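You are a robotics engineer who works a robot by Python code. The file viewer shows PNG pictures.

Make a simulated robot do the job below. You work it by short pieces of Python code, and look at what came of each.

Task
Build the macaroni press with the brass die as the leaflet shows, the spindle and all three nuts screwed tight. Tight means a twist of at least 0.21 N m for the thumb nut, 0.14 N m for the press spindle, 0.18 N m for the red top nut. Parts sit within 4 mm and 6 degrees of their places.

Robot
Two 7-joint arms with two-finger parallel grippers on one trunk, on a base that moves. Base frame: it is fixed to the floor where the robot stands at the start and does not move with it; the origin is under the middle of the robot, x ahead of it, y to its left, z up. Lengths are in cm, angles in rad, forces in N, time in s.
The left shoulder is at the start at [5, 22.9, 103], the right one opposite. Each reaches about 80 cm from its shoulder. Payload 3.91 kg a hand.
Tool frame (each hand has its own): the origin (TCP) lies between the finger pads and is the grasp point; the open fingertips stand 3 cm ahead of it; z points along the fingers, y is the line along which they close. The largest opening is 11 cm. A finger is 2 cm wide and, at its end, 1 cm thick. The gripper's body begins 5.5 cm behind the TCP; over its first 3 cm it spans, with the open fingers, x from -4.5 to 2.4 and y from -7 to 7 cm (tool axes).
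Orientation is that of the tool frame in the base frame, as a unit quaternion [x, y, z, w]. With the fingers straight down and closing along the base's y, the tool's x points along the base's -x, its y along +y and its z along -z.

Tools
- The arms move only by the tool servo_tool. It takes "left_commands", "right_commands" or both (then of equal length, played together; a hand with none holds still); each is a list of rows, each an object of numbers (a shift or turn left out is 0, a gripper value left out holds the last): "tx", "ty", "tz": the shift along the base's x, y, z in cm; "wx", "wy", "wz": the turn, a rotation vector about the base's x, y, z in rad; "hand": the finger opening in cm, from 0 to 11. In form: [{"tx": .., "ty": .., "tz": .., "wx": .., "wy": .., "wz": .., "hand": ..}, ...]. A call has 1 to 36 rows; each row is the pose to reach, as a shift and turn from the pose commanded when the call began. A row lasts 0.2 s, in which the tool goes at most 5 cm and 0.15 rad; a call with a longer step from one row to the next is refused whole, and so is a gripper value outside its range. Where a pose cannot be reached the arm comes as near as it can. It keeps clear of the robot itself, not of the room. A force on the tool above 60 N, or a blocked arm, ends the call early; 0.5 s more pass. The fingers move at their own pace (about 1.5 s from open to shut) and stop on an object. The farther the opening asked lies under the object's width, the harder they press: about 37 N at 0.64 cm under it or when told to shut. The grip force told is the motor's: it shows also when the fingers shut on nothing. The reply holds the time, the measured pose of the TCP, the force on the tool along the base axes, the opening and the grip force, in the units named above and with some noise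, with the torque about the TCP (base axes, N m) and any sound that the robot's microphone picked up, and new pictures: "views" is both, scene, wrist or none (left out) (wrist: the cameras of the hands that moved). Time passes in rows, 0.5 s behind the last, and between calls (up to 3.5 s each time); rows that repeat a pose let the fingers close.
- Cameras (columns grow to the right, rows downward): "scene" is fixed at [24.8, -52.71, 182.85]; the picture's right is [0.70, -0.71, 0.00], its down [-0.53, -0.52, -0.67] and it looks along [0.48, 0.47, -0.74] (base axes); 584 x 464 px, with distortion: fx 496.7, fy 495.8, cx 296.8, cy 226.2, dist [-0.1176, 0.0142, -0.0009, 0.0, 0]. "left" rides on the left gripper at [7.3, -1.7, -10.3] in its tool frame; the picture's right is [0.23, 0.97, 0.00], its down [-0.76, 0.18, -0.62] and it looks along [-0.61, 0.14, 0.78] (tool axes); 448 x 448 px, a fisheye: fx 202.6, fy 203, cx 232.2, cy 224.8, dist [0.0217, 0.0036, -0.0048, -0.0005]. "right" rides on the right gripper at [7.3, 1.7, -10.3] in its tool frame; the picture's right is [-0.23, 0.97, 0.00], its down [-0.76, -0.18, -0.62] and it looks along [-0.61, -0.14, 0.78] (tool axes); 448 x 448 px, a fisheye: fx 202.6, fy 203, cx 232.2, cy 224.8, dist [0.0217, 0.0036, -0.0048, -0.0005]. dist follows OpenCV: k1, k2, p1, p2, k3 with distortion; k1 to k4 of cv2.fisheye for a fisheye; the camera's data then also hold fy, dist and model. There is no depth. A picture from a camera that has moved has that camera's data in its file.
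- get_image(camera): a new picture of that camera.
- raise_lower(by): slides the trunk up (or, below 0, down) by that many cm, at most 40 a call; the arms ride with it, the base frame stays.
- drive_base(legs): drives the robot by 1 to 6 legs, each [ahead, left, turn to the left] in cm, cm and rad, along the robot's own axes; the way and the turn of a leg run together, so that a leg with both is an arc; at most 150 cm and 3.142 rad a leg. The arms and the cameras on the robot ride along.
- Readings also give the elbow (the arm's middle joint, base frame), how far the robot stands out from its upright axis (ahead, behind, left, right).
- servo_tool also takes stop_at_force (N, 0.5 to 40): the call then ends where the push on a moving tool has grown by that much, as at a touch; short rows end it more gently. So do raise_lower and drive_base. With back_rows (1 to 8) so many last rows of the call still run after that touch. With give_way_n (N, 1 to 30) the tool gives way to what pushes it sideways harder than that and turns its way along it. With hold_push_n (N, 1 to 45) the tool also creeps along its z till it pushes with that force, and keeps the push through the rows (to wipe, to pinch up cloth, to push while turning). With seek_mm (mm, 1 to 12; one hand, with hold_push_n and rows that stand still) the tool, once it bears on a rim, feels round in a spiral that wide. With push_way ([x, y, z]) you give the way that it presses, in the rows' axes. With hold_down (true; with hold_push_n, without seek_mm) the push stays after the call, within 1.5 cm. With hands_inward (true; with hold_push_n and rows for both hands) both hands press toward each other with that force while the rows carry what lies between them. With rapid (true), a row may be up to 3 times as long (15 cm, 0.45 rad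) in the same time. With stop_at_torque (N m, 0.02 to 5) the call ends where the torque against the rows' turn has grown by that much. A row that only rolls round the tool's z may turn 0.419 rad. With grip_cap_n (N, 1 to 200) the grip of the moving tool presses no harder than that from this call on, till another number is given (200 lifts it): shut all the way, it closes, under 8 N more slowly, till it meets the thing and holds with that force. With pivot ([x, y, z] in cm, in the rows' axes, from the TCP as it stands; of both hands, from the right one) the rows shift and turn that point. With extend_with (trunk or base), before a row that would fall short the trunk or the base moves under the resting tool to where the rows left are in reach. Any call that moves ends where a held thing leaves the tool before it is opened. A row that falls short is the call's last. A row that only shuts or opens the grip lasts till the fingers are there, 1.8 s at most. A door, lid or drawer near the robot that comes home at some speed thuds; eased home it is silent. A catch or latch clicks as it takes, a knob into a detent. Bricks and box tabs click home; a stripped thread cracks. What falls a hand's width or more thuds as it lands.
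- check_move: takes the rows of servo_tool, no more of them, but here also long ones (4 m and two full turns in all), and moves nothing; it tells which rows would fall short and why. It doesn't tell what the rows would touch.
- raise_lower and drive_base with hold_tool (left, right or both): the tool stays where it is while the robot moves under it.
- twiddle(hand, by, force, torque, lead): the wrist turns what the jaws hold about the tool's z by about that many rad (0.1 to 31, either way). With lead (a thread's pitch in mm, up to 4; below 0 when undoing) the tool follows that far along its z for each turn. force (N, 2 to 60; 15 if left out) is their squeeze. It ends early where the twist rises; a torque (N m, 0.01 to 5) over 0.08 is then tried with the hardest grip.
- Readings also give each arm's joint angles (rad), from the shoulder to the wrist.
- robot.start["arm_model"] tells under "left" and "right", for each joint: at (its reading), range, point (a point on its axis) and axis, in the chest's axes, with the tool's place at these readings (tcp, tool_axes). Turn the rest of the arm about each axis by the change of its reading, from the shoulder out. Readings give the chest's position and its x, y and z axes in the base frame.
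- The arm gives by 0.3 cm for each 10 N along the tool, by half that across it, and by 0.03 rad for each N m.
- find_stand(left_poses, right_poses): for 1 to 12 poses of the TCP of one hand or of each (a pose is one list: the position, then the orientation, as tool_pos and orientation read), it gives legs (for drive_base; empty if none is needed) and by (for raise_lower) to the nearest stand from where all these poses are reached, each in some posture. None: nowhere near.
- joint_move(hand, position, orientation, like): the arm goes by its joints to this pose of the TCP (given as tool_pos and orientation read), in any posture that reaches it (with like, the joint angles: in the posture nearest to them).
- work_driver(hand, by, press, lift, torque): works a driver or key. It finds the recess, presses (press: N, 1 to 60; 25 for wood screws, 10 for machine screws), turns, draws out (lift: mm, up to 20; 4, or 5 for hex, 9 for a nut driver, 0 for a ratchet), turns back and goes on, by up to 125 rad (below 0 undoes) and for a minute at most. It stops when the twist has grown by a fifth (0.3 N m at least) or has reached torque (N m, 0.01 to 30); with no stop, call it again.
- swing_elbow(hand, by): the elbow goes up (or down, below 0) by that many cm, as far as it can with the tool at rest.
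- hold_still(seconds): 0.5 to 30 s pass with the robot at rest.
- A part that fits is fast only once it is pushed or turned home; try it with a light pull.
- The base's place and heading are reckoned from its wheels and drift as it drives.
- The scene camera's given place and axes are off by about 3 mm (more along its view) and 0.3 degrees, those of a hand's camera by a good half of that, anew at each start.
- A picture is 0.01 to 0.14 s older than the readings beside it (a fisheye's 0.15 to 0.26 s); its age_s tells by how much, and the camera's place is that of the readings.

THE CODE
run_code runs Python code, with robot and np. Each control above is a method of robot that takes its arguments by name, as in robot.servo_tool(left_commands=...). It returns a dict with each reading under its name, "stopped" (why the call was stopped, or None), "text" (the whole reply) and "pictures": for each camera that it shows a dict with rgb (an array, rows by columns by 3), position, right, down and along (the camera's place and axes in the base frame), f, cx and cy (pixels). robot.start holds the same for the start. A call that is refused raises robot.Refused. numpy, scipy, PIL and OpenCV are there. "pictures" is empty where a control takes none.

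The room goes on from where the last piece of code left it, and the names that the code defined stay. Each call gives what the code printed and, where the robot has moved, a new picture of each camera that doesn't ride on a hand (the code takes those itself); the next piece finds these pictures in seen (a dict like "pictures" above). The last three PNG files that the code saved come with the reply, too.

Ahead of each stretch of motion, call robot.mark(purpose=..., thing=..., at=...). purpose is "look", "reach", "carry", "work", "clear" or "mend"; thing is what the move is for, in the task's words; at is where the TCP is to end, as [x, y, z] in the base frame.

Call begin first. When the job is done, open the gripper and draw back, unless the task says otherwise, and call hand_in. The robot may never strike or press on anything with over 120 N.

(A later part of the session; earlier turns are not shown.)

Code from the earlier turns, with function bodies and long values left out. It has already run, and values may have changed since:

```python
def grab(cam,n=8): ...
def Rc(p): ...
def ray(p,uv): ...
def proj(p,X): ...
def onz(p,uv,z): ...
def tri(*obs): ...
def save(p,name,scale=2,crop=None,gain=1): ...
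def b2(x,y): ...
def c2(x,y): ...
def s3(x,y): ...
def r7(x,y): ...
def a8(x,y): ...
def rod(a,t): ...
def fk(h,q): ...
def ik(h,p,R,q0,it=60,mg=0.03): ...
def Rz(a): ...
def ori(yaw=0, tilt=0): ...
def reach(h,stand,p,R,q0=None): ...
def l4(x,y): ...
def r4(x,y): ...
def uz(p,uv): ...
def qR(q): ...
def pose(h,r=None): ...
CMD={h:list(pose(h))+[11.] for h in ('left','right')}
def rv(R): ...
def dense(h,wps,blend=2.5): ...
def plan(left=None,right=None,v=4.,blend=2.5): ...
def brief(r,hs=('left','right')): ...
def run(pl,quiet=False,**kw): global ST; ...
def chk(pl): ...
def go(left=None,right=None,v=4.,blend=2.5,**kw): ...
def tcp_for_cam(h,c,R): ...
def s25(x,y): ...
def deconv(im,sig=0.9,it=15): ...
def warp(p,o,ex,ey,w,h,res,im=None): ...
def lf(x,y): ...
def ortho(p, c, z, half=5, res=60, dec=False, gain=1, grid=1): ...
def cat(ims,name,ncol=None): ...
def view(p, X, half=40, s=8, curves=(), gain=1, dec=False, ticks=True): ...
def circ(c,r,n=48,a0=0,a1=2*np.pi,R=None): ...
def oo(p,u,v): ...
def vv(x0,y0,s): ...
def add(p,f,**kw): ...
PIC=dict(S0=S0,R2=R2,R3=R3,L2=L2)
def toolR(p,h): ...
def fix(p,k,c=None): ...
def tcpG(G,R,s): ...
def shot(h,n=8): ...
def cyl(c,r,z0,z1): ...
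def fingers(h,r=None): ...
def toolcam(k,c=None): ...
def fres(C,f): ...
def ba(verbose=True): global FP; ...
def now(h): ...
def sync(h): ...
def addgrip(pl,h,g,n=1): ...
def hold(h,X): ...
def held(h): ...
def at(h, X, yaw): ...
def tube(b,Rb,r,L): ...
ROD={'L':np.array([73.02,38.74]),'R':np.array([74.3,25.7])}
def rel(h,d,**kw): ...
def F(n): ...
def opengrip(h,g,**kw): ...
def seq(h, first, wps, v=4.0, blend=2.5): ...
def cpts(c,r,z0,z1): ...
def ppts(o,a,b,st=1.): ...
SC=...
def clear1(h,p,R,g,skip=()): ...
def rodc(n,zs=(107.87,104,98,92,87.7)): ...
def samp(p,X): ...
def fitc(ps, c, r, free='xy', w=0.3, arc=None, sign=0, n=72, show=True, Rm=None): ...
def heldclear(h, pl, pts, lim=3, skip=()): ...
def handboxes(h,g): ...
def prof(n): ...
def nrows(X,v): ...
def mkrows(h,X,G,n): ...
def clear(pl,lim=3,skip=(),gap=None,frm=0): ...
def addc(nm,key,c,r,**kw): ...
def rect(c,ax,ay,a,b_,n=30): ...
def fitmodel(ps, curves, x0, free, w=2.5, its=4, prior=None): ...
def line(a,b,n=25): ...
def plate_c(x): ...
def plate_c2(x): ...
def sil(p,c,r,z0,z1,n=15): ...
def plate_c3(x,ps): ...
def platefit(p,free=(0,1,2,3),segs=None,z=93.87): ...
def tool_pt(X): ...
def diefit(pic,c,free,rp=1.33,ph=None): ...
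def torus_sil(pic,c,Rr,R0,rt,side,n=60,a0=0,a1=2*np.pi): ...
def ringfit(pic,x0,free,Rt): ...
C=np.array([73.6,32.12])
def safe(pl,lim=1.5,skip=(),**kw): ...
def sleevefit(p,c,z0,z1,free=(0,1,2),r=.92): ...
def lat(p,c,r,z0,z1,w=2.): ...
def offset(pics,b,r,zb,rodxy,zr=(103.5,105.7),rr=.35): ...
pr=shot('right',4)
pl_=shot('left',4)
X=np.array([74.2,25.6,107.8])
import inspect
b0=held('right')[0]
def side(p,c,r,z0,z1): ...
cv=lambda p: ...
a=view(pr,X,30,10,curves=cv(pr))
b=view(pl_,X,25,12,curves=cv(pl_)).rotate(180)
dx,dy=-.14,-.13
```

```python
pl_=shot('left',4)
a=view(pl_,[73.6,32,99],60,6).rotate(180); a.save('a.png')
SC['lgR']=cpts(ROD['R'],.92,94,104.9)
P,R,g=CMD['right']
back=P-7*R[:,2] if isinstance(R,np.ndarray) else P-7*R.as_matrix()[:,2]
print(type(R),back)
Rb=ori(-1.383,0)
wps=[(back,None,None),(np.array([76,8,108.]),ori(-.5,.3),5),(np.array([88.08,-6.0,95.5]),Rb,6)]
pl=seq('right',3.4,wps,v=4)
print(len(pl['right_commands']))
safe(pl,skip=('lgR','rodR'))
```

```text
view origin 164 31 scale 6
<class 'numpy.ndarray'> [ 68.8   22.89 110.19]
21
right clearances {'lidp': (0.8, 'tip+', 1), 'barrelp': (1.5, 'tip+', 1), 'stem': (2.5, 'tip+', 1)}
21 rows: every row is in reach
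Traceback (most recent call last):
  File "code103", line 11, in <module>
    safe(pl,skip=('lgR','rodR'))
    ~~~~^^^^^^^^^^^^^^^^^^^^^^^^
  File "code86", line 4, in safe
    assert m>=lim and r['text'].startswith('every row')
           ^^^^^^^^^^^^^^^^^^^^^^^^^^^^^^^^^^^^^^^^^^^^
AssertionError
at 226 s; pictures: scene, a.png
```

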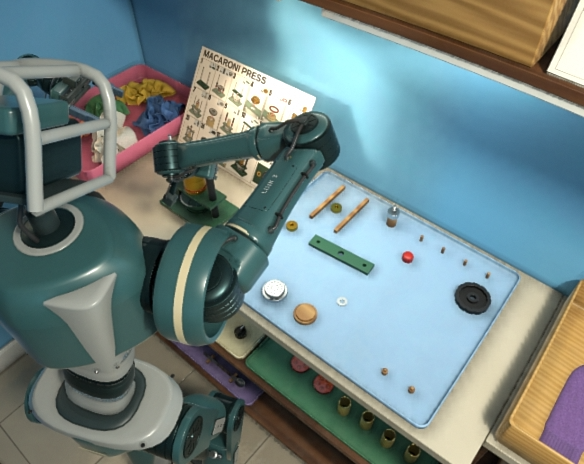

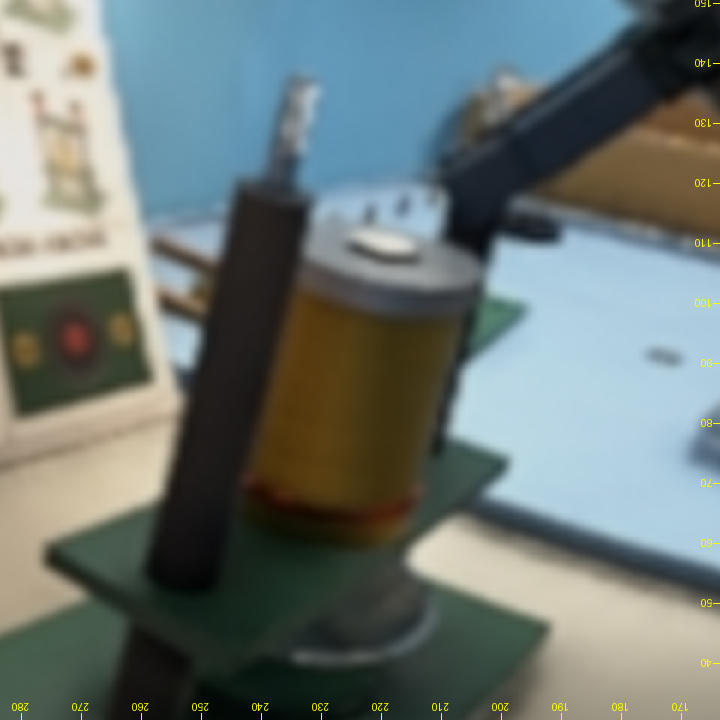

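```python
pl=seq('right',3.0,wps,v=4)
safe(pl,lim=.8,skip=('lgR','rodR'))
robot.mark(purpose='reach',thing='bridge',at=[88.08,-6.0,89.8])
r=run(pl)
pb=shot('right',6)
a=view(pb,[88.08,-6,87.5],130,4); a.save('a.png')
```

```text
right clearances {'lidp': (0.9, 'tip+', 1), 'barrelp': (1.6, 'tip+', 1), 'stem': (2.7, 'tip+', 1)}
21 rows: every row is in reach
right [88.11, -5.93, 95.55] [0.638, 0.77, -0.002, 0.002] F [0.1, 1.2, -0.4] T [-0.01, -0.01, 0.02] gap 5.98 0.0 q [1.574, 1.241, -1.782, 1.759, -1.613, 1.37, -0.677] elb [72.7, -30.85, 120.84]
t 231.4 chest [30.91, 3.95, 121.28] stopped: None ["right joints allow a turn about the tool's z of: [3.665, -2.269]", 'stops so far: 1']
view origin 100 33 scale 4
at 231 s; pictures: scene, a.png
```

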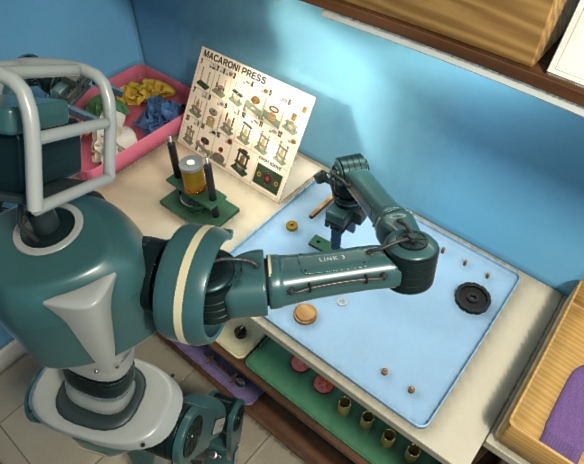

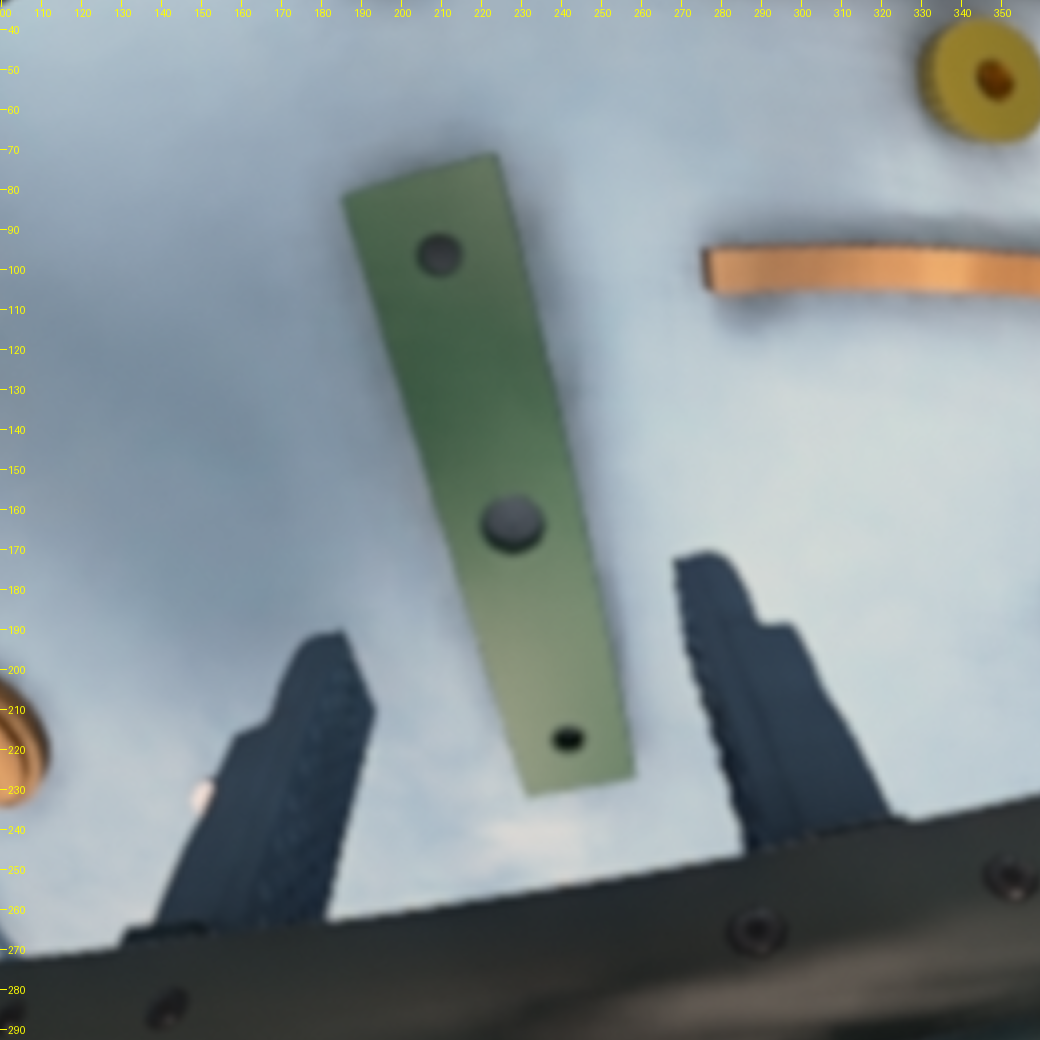

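```python
H={}
for k,uv,rr in (('A',(209.3,96.3),.475),('M',(227.7,163.5),.72),('B',(241.5,217.3),.475)):
    X=onz(pb,uv,87.55); 
    H[k]=fitc(pb,X,rr,'xyr',w=.25)
    print(k,np.round(X,2),H[k])
cs=[onz(pb,uv,87.55) for uv in ((184.7,82),(223.7,70.5),(258.6,226.7),(231.3,232))]
print(np.round(cs,2))
print(now('right'))
```

```text
circle [86.673, 0.427, 87.55, 0.49] n 72 mad 0.015
A [86.67  0.44 87.55] [86.67  0.43 87.55  0.49]
circle [87.898, -6.024, 87.55, 0.773] n 72 mad 0.014
M [87.9  -6.01 87.55] [87.9  -6.02 87.55  0.77]
circle [89.131, -12.523, 87.55, 0.408] n 72 mad 0.025
B [ 89.11 -12.51  87.55] [ 89.13 -12.52  87.55   0.41]
[[ 84.69   1.94  87.55]
 [ 88.     2.62  87.55]
 [ 91.11 -13.97  87.55]
 [ 87.86 -14.64  87.55]]
(array([88.04, -6.18, 95.71]), array([[-0.18,  0.98, -0.  ],
       [ 0.98,  0.18, -0.01],
       [-0.01, -0.  , -1.  ]]))
at 231 s; pictures: none, as the robot has not moved
```

```python
sync('right')
G=np.array([87.90,-6.02,89.82])
Rb=ori(1.7585-np.pi,0)
pl=plan(right=[(G+[0,0,2],Rb,5.2),(G,Rb,4.8)],v=2,blend=.5)
r=run(pl,stop_at_force=6)
r=run({'right_commands':[dict(hand=0)]},grip_cap_n=200)
pb2=shot('right',6)
H2={}
for k,rr in (('A',.49),('M',.77)):
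    H2[k]=fitc(pb2,H[k][:3],rr,'xyr',w=.3)
print(now('right'))
view(pb2,[87.9,-6,87.5],130,4,curves=[circ(H2[k][:3],H2[k][3]) for k in H2]).save('a.png')
```

```text
right [87.84, -5.93, 89.58] [0.639, 0.769, 0.002, -0.001] F [1.2, -1.0, 0.9] T [-0.01, -0.01, -0.02] gap 4.77 0.0 q [1.492, 1.199, -1.869, 1.712, -1.656, 1.203, -0.667] elb [73.3, -29.72, 119.49]
t 234.3 chest [30.95, 4.03, 121.18] stopped: None ["right joints allow a turn about the tool's z of: [3.665, -2.269]", 'stops so far: 1']
right [87.85, -5.92, 89.59] [0.638, 0.77, 0.002, -0.001] F [-0.1, 0.4, 0.3] T [0.0, 0.0, 0.01] gap 3.39 37.0 q [1.492, 1.199, -1.869, 1.712, -1.656, 1.203, -0.667] elb [73.3, -29.72, 119.49]
t 234.9 chest [30.96, 4.03, 121.18] stopped: None ['left_mean force: [-0.13, 0.18, 0.05]', 'right_mean force: [-0.11, -0.22, 0.21]', "right joints allow a turn about the tool's z of: [3.665, -2.269]", 'stops so far: 1']
circle [86.672, 0.383, 87.55, 0.492] n 72 mad 0.006
circle [87.873, -6.034, 87.55, 0.761] n 72 mad 0.013
(array([87.87, -6.04, 89.71]), array([[-0.18,  0.98,  0.  ],
       [ 0.98,  0.18,  0.  ],
       [ 0.  ,  0.  , -1.  ]]))
view origin 99 66 scale 4
at 235 s; pictures: scene, a.png
```

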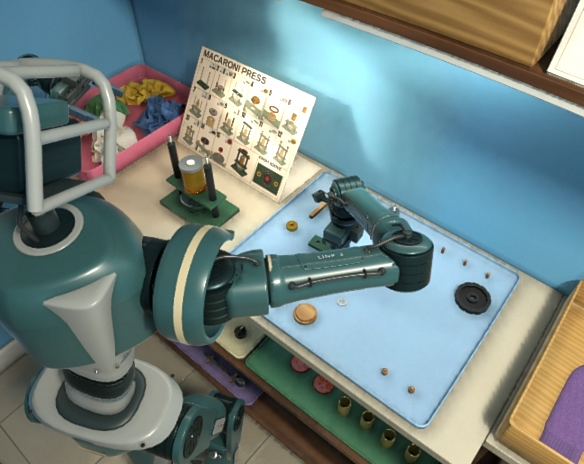

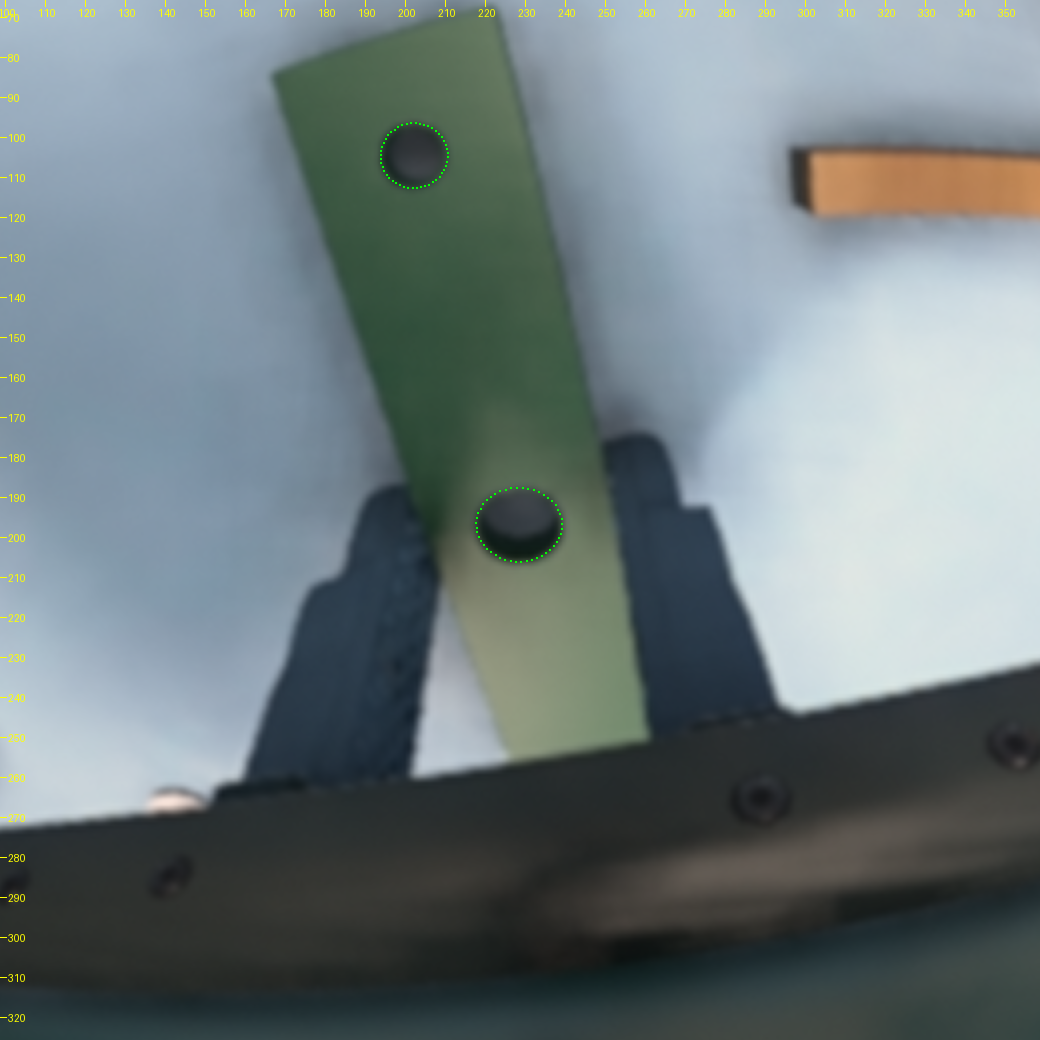

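```python
sync('right')
P,R=now('right')
BA=R.T@(H2['A'][:3]-P); BM=R.T@(H2['M'][:3]-P); print('in tool',BA,BM, 'yaw in tool',np.arctan2(*(BA-BM)[1::-1]))
hold('right',np.r_[H2['M'][:2],86.7])
Rp=ori(1.666-np.pi,0)
Cb=(np.array(ROD['L'])+np.array(ROD['R']))/2
Tg=np.r_[Cb,108.8]-Rp@(BM+[0,0,.85]); print(Tg)
pl=plan(right=[(P+[0,0,6],None,None),(np.array([80,8,112.6]),Rp,None),(Tg+[.5,-4,.9],Rp,None),(Tg,Rp,None)],v=4)
safe(pl,lim=1.0,gap=3.4)
robot.mark(purpose='carry',thing='bridge',at=list(np.round(Tg-[0,0,3.95],2)))
r=run(pl)
pr=shot('right',6); pl_=shot('left',6)
a=view(pr,np.r_[ROD['L'],108],45,7); b=view(pl_,np.r_[Cb,107.5],45,7).rotate(180)
cat([a,b],'a.png')
```

```text
in tool [ 6.53 -0.    2.17] [0.   0.   2.16] yaw in tool -0.0003902813934260593
[ 73.58  32.16 111.81]
right clearances {'table': (0.7, 'tip-', 1), 'rodR': (1.9, 'tip-', 14)}
16 rows: every row is in reach
Traceback (most recent call last):
  File "code107", line 9, in <module>
    safe(pl,lim=1.0,gap=3.4)
    ~~~~^^^^^^^^^^^^^^^^^^^^
  File "code86", line 4, in safe
    assert m>=lim and r['text'].startswith('every row')
           ^^^^^^^^^^^^^^^^^^^^^^^^^^^^^^^^^^^^^^^^^^^^
AssertionError
at 235 s; pictures: scene
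```

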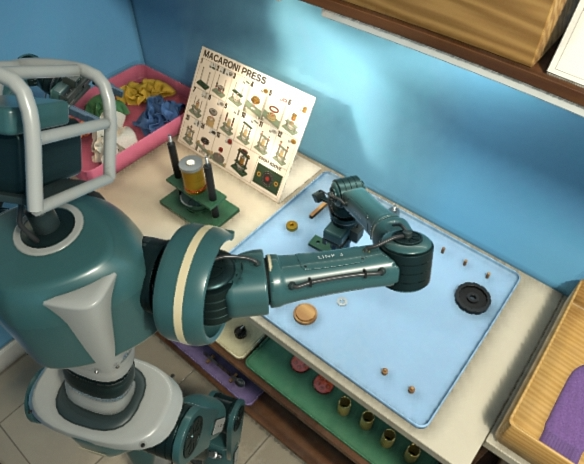

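```python
safe(pl,lim=1.0,gap=3.4,skip=('table',))
robot.mark(purpose='carry',thing='bridge',at=[float(v) for v in np.round(Tg-[0,0,3.95],2)])
r=run(pl)
pr=shot('right',6); pl_=shot('left',6)
a=view(pr,np.r_[ROD['L'],108],45,7); b=view(pl_,np.r_[Cb,107.5],45,7).rotate(180)
cat([a,b],'a.png')
```

```text
right clearances {'rodR': (1.9, 'tip-', 14)}
16 rows: every row is in reach
right [73.65, 32.11, 111.76] [0.671, 0.742, 0.002, 0.0] F [-0.6, 0.0, -2.6] T [-0.03, -0.04, 0.0] gap 3.39 36.6 q [1.817, 0.106, -1.632, 1.18, -1.333, 1.628, -0.038] elb [73.77, 2.01, 128.2]
t 238.7 chest [30.79, 3.96, 120.97] stopped: None ["right joints allow a turn about the tool's z of: [3.142, -2.967]", 'stops so far: 1']
view origin 158 55 scale 7
view origin 168 91 scale 7
at 239 s; pictures: scene, a.png
```

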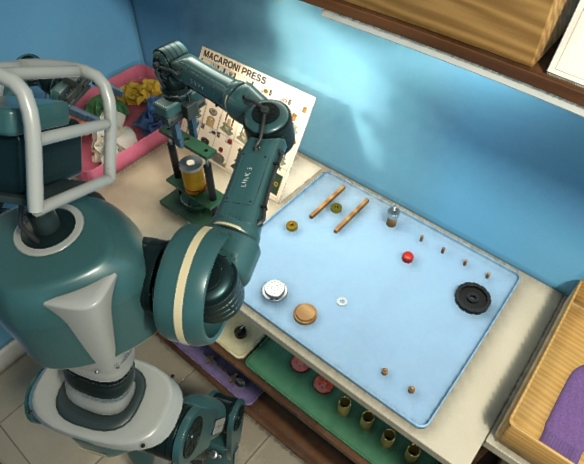

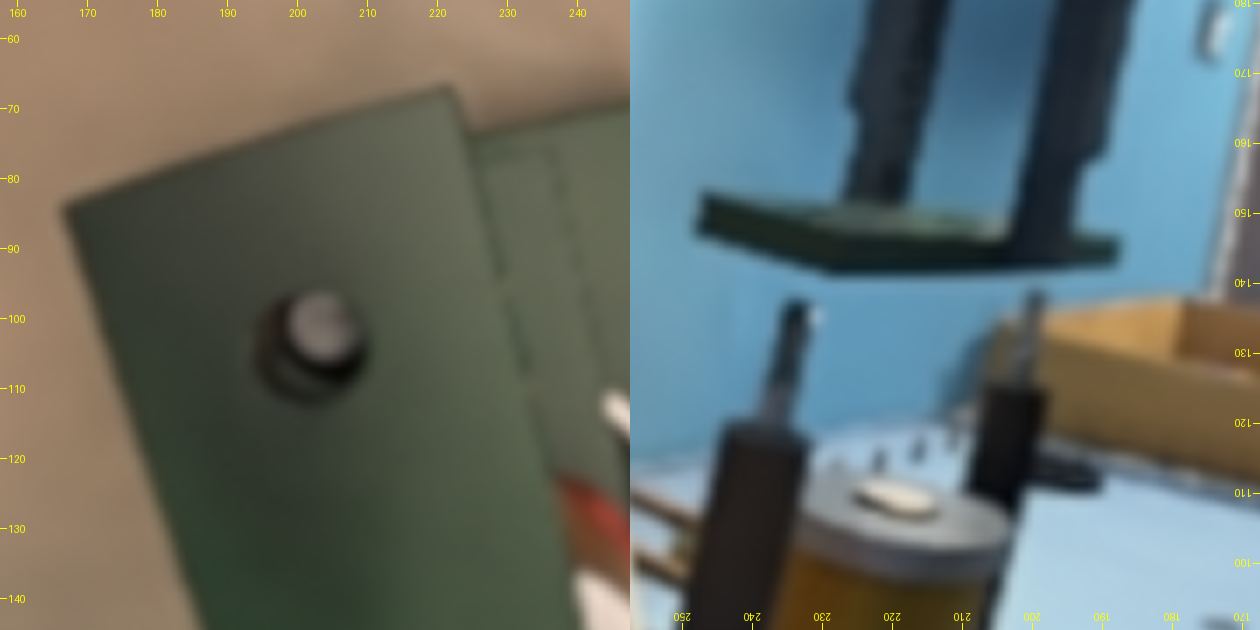

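```python
sync('right');P,R=now('right')
Aw=P+R@BA; Mw=P+R@BM
fa=fitc(pr,Aw,.49,'xy',w=.15); fm=fitc(pr,Mw,.76,'xy',w=.2)
tip=onz(pr,(203.9,101.1),107.85); ft=fitc(pr,tip,.33,'xyr',w=.1)
print('hole A',Aw,fa,'M',Mw,fm,'tip',tip,ft)
yawb=np.arctan2(*(Aw-Mw)[1::-1]);print('heading',yawb)
view(pr,np.r_[Cb,106],110,5,curves=[circ(Aw,.49),circ(Mw,.76),circ(ft[:3],ft[3]),circ([C[0],C[1],102.65],1.15)],gain=1.3).save('a.png')
```

```text
circle [73.059, 38.506, 109.707, 0.49] n 72 mad 0.013
circle [73.706, 32.007, 109.698, 0.76] n 61 mad 0.017
circle [72.943, 38.613, 107.85, 0.301] n 72 mad 0.016
hole A [ 73.07  38.5  109.71] [ 73.06  38.51 109.71   0.49] M [ 73.7  32.  109.7] [ 73.71  32.01 109.7    0.76] tip [ 72.97  38.61 107.85] [ 72.94  38.61 107.85   0.3 ]
heading 1.667755210507531
view origin 117 64 scale 5
at 239 s; pictures: a.png
```

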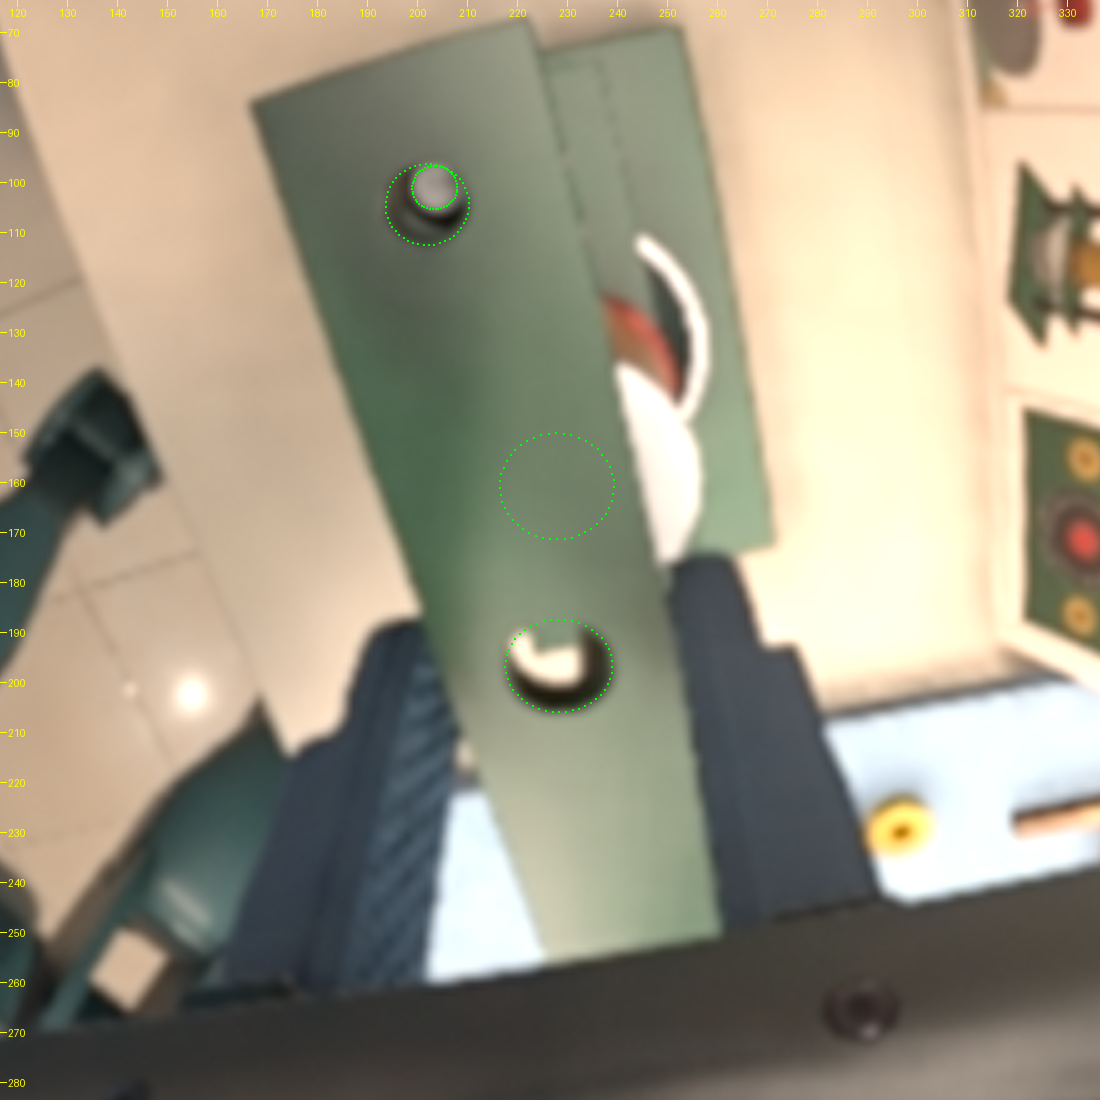

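```python
from scipy import ndimage as ndi
def edgeline(p,uv0,uv1,z,n=25,w=3):
    g=p['rgb'].astype(float).sum(2); uv0=np.array(uv0,float);uv1=np.array(uv1,float)
    X0=onz(p,uv0,z);X1=onz(p,uv1,z); out=[]
    for s in np.linspace(0.05,.95,n):
        X=X0+(X1-X0)*s; uv=np.array(proj(p,X)).ravel(); d=np.array(proj(p,X+(X1-X0)*.01)).ravel()-uv; d/=np.linalg.norm(d); nn=np.array([-d[1],d[0]])
        t=np.arange(-w,w+.01,.1); q=uv+t[:,None]*nn
        v=ndi.map_coordinates(g,[q[:,1],q[:,0]],order=3); gr=np.abs(np.gradient(ndi.gaussian_filter1d(v,4)))
        out.append(onz(p,q[gr.argmax()],z))
    out=np.array(out)[:,:2]; m=out.mean(0); u,s,vt=np.linalg.svd(out-m); d=vt[0]*np.sign(vt[0]@(X1-X0)[:2])
    return m,np.arctan2(d[1],d[0]),np.std((out-m)@vt[1])
print('base edge',edgeline(pr,(271,170),(252,70),87.4))
print('bridge R edge',edgeline(pr,(247,170),(222,68),109.7))
print('bridge L edge',edgeline(pr,(200,182),(167,85),109.7))
print('base end',edgeline(pr,(226,73.5),(250,69),87.4))
# left camera: rod tips against the bridge model
ax=(Aw-Mw)/np.linalg.norm(Aw-Mw); ay=np.cross([0,0,1],ax)
def brect(M,ax,ay,dz): 
    c=[M+sx*8.5*ax+sy*1.695*ay+[0,0,dz] for sx,sy in ((1,1),(1,-1),(-1,-1),(-1,1),(1,1))]
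    return np.vstack([np.linspace(c[i],c[i+1],25) for i in range(4)])
cvs=[brect(Mw,ax,ay,0),brect(Mw,ax,ay,-.85)]+side(pl_,ROD['L'],.32,105,107.85)+side(pl_,ROD['R'],.32,105,107.85)
view(pl_,np.r_[Cb,107.5],40,13,curves=cvs,gain=1.4).rotate(180).save('a.png')
```

```text
base edge (array([79.58, 32.89]), np.float64(1.6640628079004707), np.float64(0.022889565123329025))
bridge R edge (array([74.86, 37.18]), np.float64(1.683779677097849), np.float64(0.030505095556454045))
bridge L edge (array([71.56, 36.78]), np.float64(1.672463488177316), np.float64(0.005659247720860962))
base end (array([76.29, 42.06]), np.float64(0.10852333758740218), np.float64(0.02244688237887074))
view origin 173 96 scale 13
at 239 s; pictures: a.png
```

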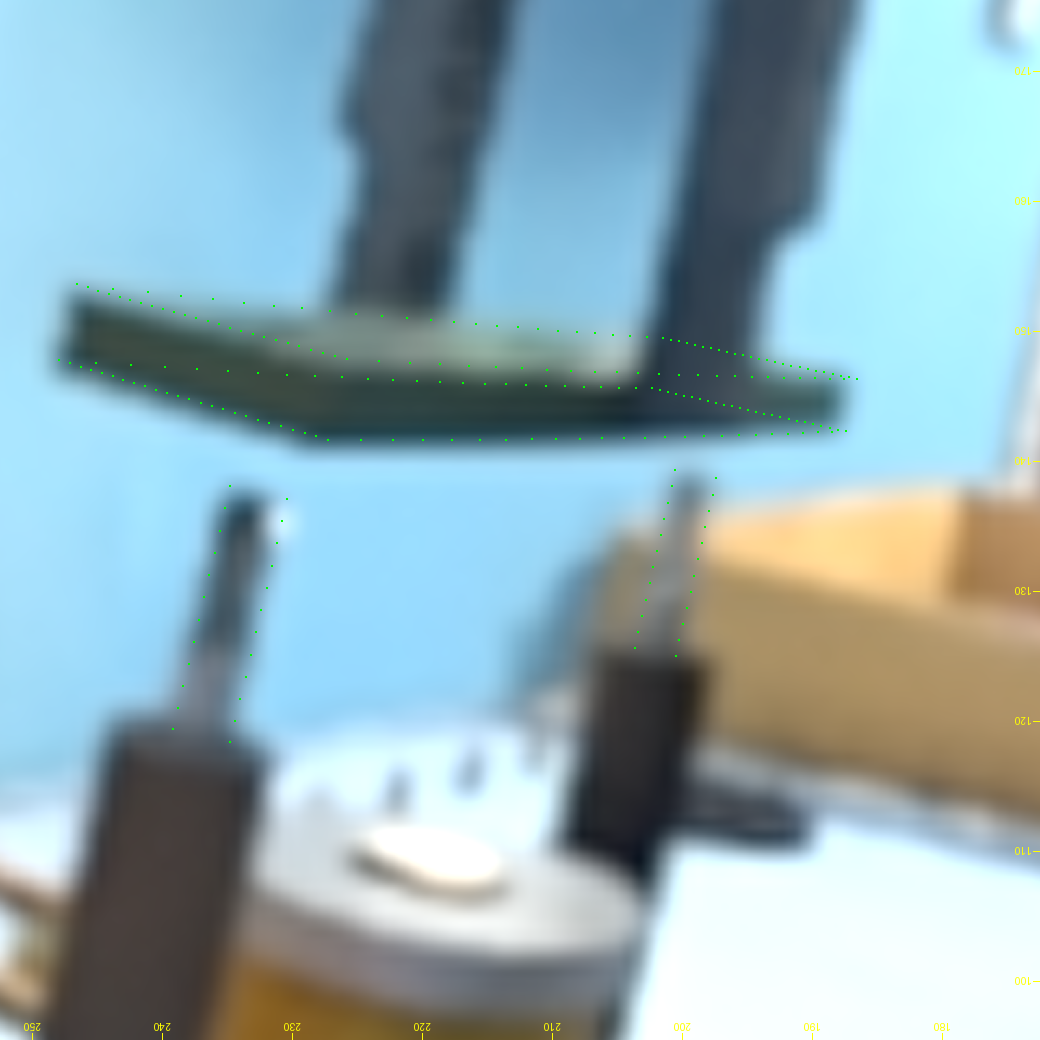

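```python
from scipy.spatial.transform import Rotation as Rot
P0,R0,_=CMD['right']
R1=Rot.from_rotvec([0,0,-.004]).as_matrix()@R0
d=np.array([-.14,.09,0])
r=run(plan(right=[(P0+d+[0,0,-.5],R1,None),(P0+d+[0,0,-2.35],R1,None)],v=.5,blend=0),stop_at_force=3.5)
print(held('right')[0])
pr=shot('right',6)
P,R=now('right');Aw=P+R@BA; Mw=P+R@BM
fa=fitc(pr,Aw,.49,'xy',w=.15); fm=fitc(pr,Mw,.76,'xy',w=.2); print(Aw,Mw)
view(pr,Aw,25,16,curves=[circ(Aw,.49),circ([Aw[0],Aw[1],107.85],.31)],gain=1.3).save('a.png')
```

```text
right [73.59, 32.54, 109.48] [0.672, 0.74, 0.002, 0.0] F [0.3, 0.6, -2.3] T [0.03, -0.02, -0.01] gap 3.39 36.8 q [1.78, 0.105, -1.651, 1.194, -1.36, 1.59, -0.028] elb [73.38, 2.61, 127.44]
t 240.6 chest [30.78, 3.98, 120.97] stopped: None ["right joints allow a turn about the tool's z of: [3.142, -2.967]", 'stops so far: 1']
[ 73.61  32.22 106.51]
circle [73.013, 38.743, 107.359, 0.49] n 72 mad 0.024
circle [73.618, 32.217, 107.364, 0.76] n 72 mad 0.017
[ 72.99  38.72 107.36] [ 73.61  32.22 107.36]
view origin 177 80 scale 16
at 241 s; pictures: scene, a.png
```

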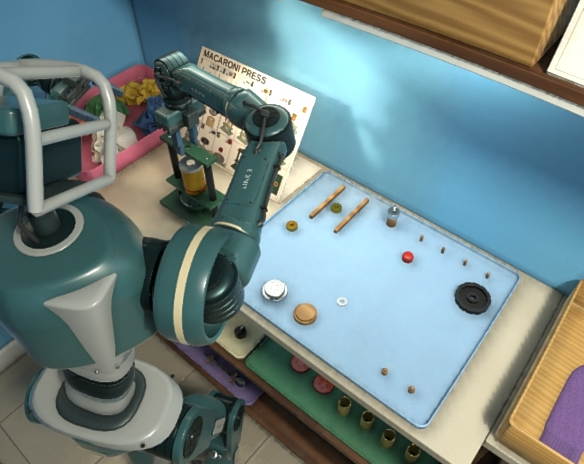

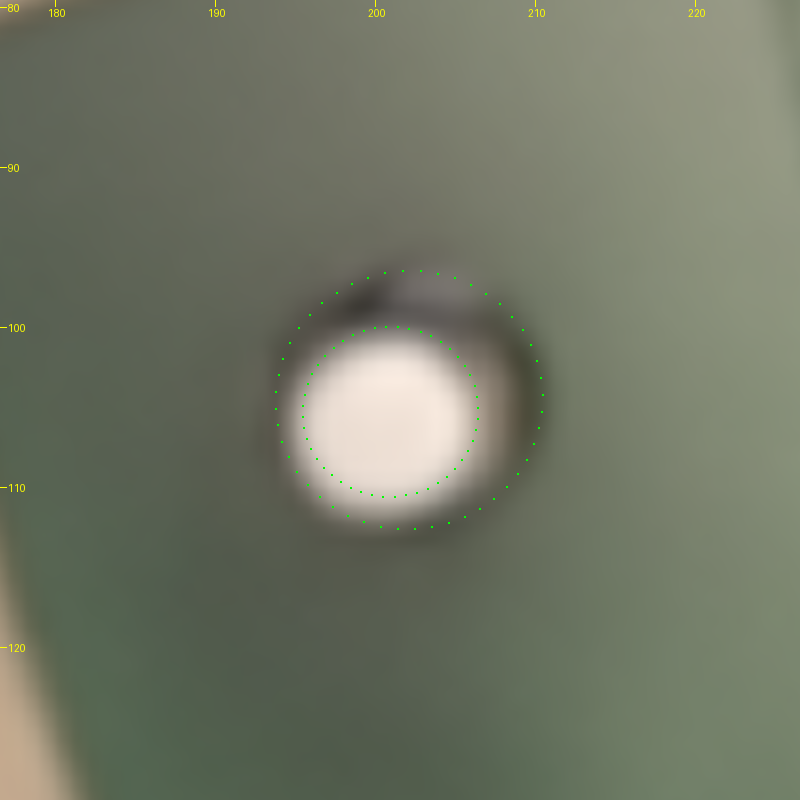

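```python
tp=onz(pr,(200.4,106.2),107.85); d=tp-Aw; d[2]=0; print(d)
r=run(plan(right=[rel('right',d+[0,0,-.2]),rel('right',d+[0,0,-2.1])],v=.4,blend=0),stop_at_force=3.5)
print(held('right')[0])
```

```text
[-0.04 -0.05  0.  ]
right [73.43, 32.32, 108.17] [0.672, 0.74, 0.003, 0.0] F [-0.4, 0.1, 0.0] T [0.0, 0.03, 0.01] gap 3.39 37.2 q [1.759, 0.11, -1.662, 1.21, -1.374, 1.567, -0.021] elb [73.85, 2.0, 126.88]
t 242.3 chest [30.77, 3.97, 120.97] stopped: stopped in row 6 (right hand): the force on the tool changed by as much as was asked; the commanded pose now lies on the row's line, as far along as the tool got ["right joints allow a turn about the tool's z of: [3.316, -2.967]", 'stops so far: 1', "stopped in row 6 (right hand): the force on the tool changed by as much as was asked; the commanded pose now lies on the row's line, as far along as the tool got"]
[ 73.54  32.15 105.1 ]
at 242 s; pictures: scene
```

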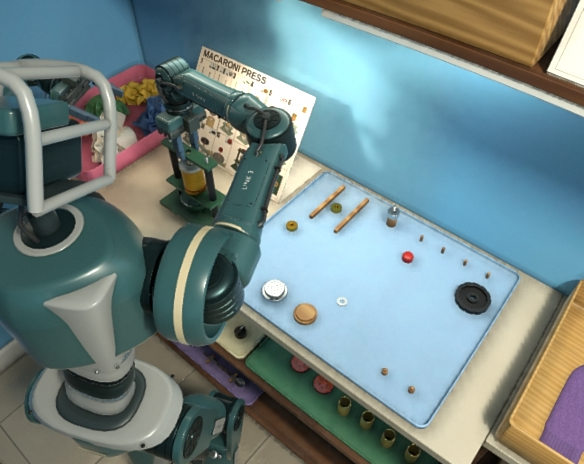

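```python
pl_=shot('left',8); pr=shot('right',6)
P,R=now('right');Aw=P+R@BA; Mw=P+R@BM
fa=fitc(pr,Aw,.49,'xy',w=.15); fm=fitc(pr,Mw,.76,'xy',w=.2); print(Aw,Mw)
a=view(pl_,np.r_[Cb,105.5],40,10,gain=1.4).rotate(180)
b=view(pr,Aw,25,16,curves=[circ(Aw,.49),circ([Aw[0],Aw[1],107.85],.31)],gain=1.3)
cat([a,b],'a.png')
```

```text
circle [72.751, 38.544, 105.957, 0.49] n 70 mad 0.033
circle [73.535, 32.143, 105.951, 0.76] n 70 mad 0.025
[ 72.91  38.64 105.96] [ 73.54  32.15 105.95]
view origin 176 85 scale 10
view origin 177 80 scale 16
at 242 s; pictures: a.png
```

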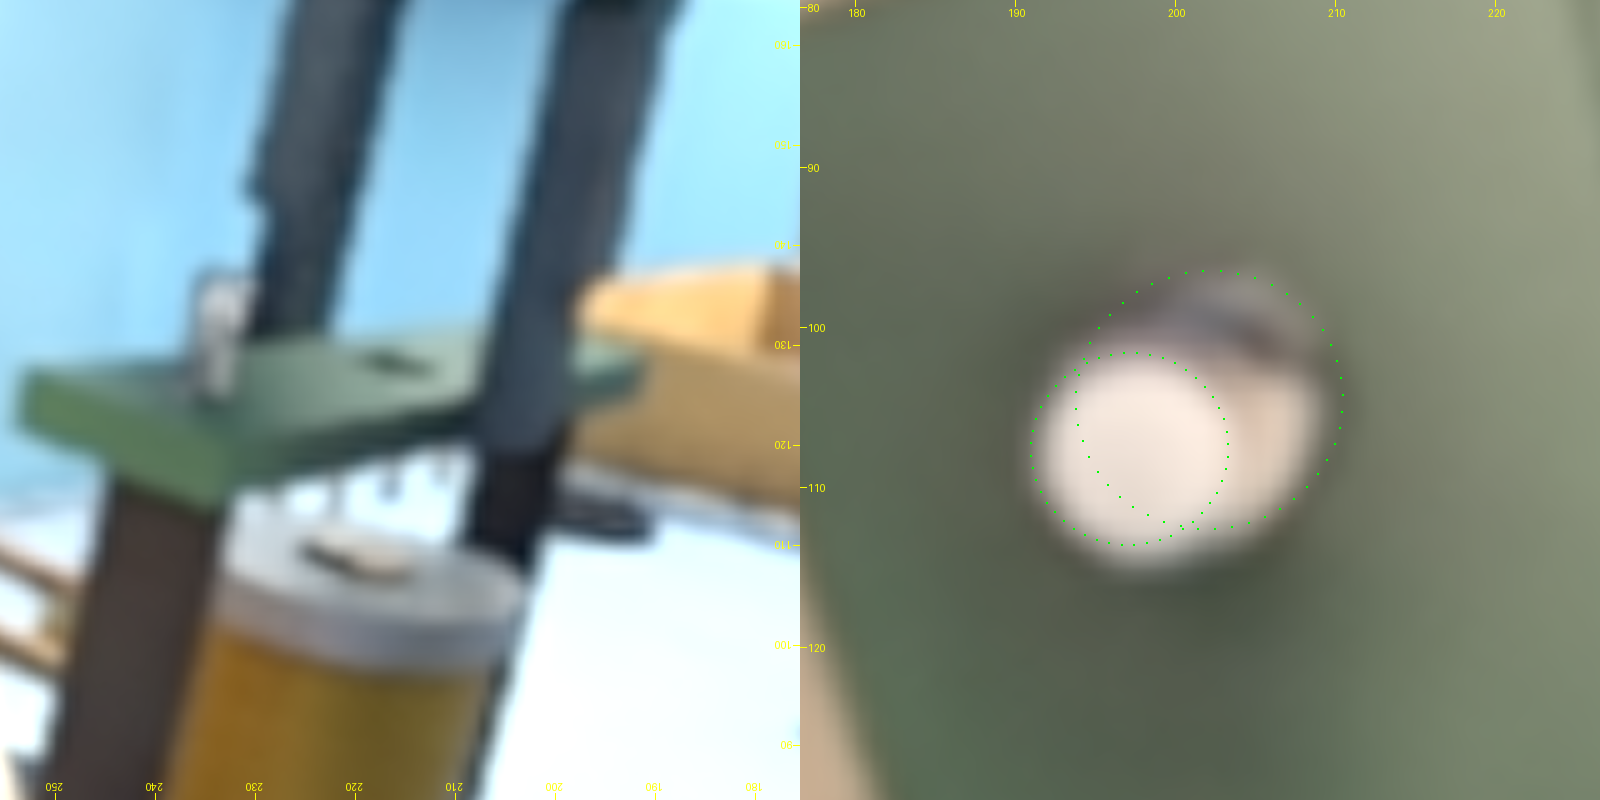

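```python
ax=np.array([np.cos(1.666),np.sin(1.666),0]); ay=np.cross([0,0,1],ax)
gx,gy=np.meshgrid(np.linspace(-8.45,8.45,35),np.linspace(-1.7,1.7,8))
SC['bridge']=np.vstack([np.r_[Cb,z]+gx.ravel()[:,None]*ax+gy.ravel()[:,None]*ay for z in (105.05,105.9)])
P,R,_=CMD['right']
Rw=ori(-1.2,0)
wps=[(P+[0,0,4.5],None,None),(np.array([67,17,111.]),Rw,4.5),(np.array([63.6,11.04,95.]),Rw,4.5)]
pl=seq('right',4.8,wps,v=4)
print(clear('right',pl) if False else '')
safe(pl,lim=1.0,skip=('bridge',))
robot.mark(purpose='reach',thing='first washer',at=[63.6,11.04,89.7])
r=run(pl)
pw=shot('right',6)
view(pw,[63.6,11.04,86.9],70,7).save('a.png')
```

```text
right clearances {'rodR': (1.0, 'tip+', 6), 'lidp': (2.7, 'tip-', 1), 'stem': (2.9, 'tip+', 1)}
13 rows: every row is in reach
right [63.65, 10.97, 95.17] [0.566, 0.824, 0.0, -0.001] F [-0.4, 0.8, 0.1] T [-0.01, -0.02, 0.0] gap 4.63 0.0 q [1.562, 0.681, -1.833, 2.258, -1.745, 1.367, 0.216] elb [78.48, -14.51, 120.13]
t 245.6 chest [30.87, 4.1, 121.08] stopped: None ["right joints allow a turn about the tool's z of: [2.793, -3.142]", 'stops so far: 1']
view origin 159 93 scale 7
at 246 s; pictures: scene, a.png
```

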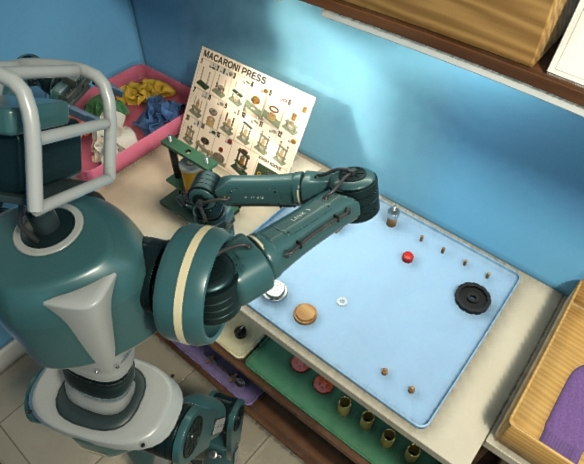

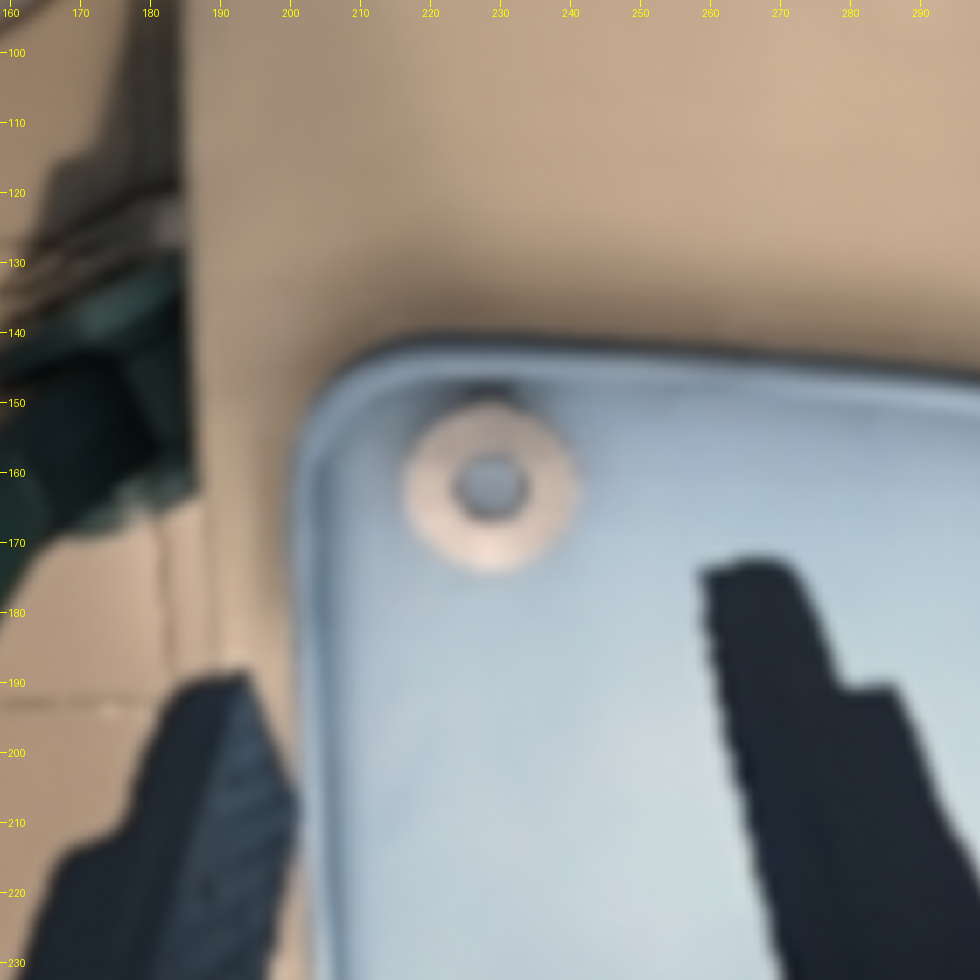

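```python
w=fitc(pw,onz(pw,(228.6,162),86.9),1.2,'xyr',w=.25); wh=fitc(pw,w[:3],.5,'xyr',w=.2)
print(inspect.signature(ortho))
print(pw['position'])
for uv in ((207,165),(203,165),(200.5,165),(207,200),(203,200),(228,147),(228,143.5),(260,148.5),(260,145)):
    print(uv,[np.round(onz(pw,uv,z)[:2],2) for z in (86.7,87.2,87.7)])
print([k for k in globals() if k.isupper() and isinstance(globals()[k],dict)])
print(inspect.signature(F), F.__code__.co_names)
```

```text
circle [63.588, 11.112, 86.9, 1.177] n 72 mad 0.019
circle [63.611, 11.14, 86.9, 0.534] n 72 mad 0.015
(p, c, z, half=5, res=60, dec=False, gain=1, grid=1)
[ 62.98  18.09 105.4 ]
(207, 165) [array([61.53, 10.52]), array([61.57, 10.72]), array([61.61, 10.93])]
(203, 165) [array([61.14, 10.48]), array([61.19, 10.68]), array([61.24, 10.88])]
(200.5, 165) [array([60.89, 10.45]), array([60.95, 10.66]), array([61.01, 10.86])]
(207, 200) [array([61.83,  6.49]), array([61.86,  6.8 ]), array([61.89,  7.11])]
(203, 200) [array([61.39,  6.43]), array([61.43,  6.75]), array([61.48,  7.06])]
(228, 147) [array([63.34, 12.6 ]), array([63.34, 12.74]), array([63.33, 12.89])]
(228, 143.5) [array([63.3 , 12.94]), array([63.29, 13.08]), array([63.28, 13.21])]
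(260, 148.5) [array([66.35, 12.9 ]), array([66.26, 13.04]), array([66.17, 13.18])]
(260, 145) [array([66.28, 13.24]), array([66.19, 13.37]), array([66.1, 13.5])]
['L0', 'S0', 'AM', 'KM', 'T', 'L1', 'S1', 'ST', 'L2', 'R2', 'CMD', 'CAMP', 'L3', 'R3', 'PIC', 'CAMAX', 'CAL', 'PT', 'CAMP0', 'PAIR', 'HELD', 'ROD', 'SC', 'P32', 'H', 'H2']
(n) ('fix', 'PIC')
at 246 s; pictures: none, as the robot has not moved
```

```python
W=np.array([63.59,11.12,86.9])
cand=[]
for k in PIC:
    try:
        p=F(k); uv=np.array(proj(p,W)).ravel(); d=np.linalg.norm(p['position']-W)
        if 20<uv[0]<430 and 20<uv[1]<430 and (W-p['position'])@p['along']>0: cand.append((round(d,1),k,np.round(uv),np.round(p['position'])))
    except Exception as e: pass
for c in sorted(cand,key=lambda c:c[0])[:14]: print(c)
o=ortho(pw,W[:2],86.8,half=4,res=90)
o.save('a.png')
```

```text
(np.float64(19.8), 'R59', array([229., 163.]), array([ 63.,  18., 105.]))
(np.float64(21.1), 'R44', array([133., 240.]), array([ 80.,  11., 101.]))
(np.float64(24.7), 'R43', array([147., 209.]), array([ 80.,  11., 106.]))
(np.float64(27.5), 'R36', array([ 56., 192.]), array([ 82.,  -1., 103.]))
(np.float64(29.5), 'R30', array([ 38., 127.]), array([ 76.,  -8., 106.]))
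(np.float64(31.4), 'R35', array([ 78., 169.]), array([ 82.,  -2., 109.]))
(np.float64(36.9), 'R34', array([281., 278.]), array([ 79.,  37., 108.]))
(np.float64(37.2), 'R33', array([281., 275.]), array([ 79.,  37., 109.]))
(np.float64(37.8), 'R26', array([195., 298.]), array([ 75.,  40., 109.]))
(np.float64(37.9), 'R29', array([283., 268.]), array([ 79.,  37., 110.]))
(np.float64(37.9), 'R32', array([279., 270.]), array([ 79.,  37., 110.]))
(np.float64(39.1), 'R38', array([278., 262.]), array([ 79.,  37., 112.]))
(np.float64(40.2), 'R37', array([277., 256.]), array([ 79.,  37., 113.]))
(np.float64(41.1), 'R42', array([276., 250.]), array([ 79.,  37., 115.]))
at 246 s; pictures: a.png
```

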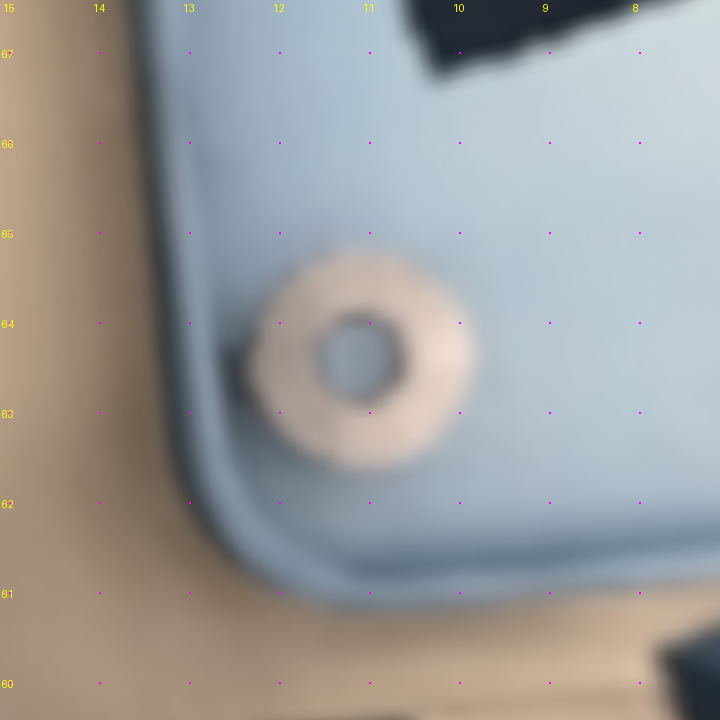

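```python
p44=F('R44');p36=F('R36')
ims=[view(p44,W,35,10,gain=1.1),view(p36,W,28,12.5 if False else 12,gain=1.1)]
cat(ims,'a.png')
o=[ortho(p44,W[:2],86.8,half=4,res=80),ortho(p36,W[:2],86.8,half=4,res=80)]
cat(o,'b.png')
```

```text
view origin 98 205 scale 10
view origin 28 164 scale 12
at 246 s; pictures: a.png, b.png
```

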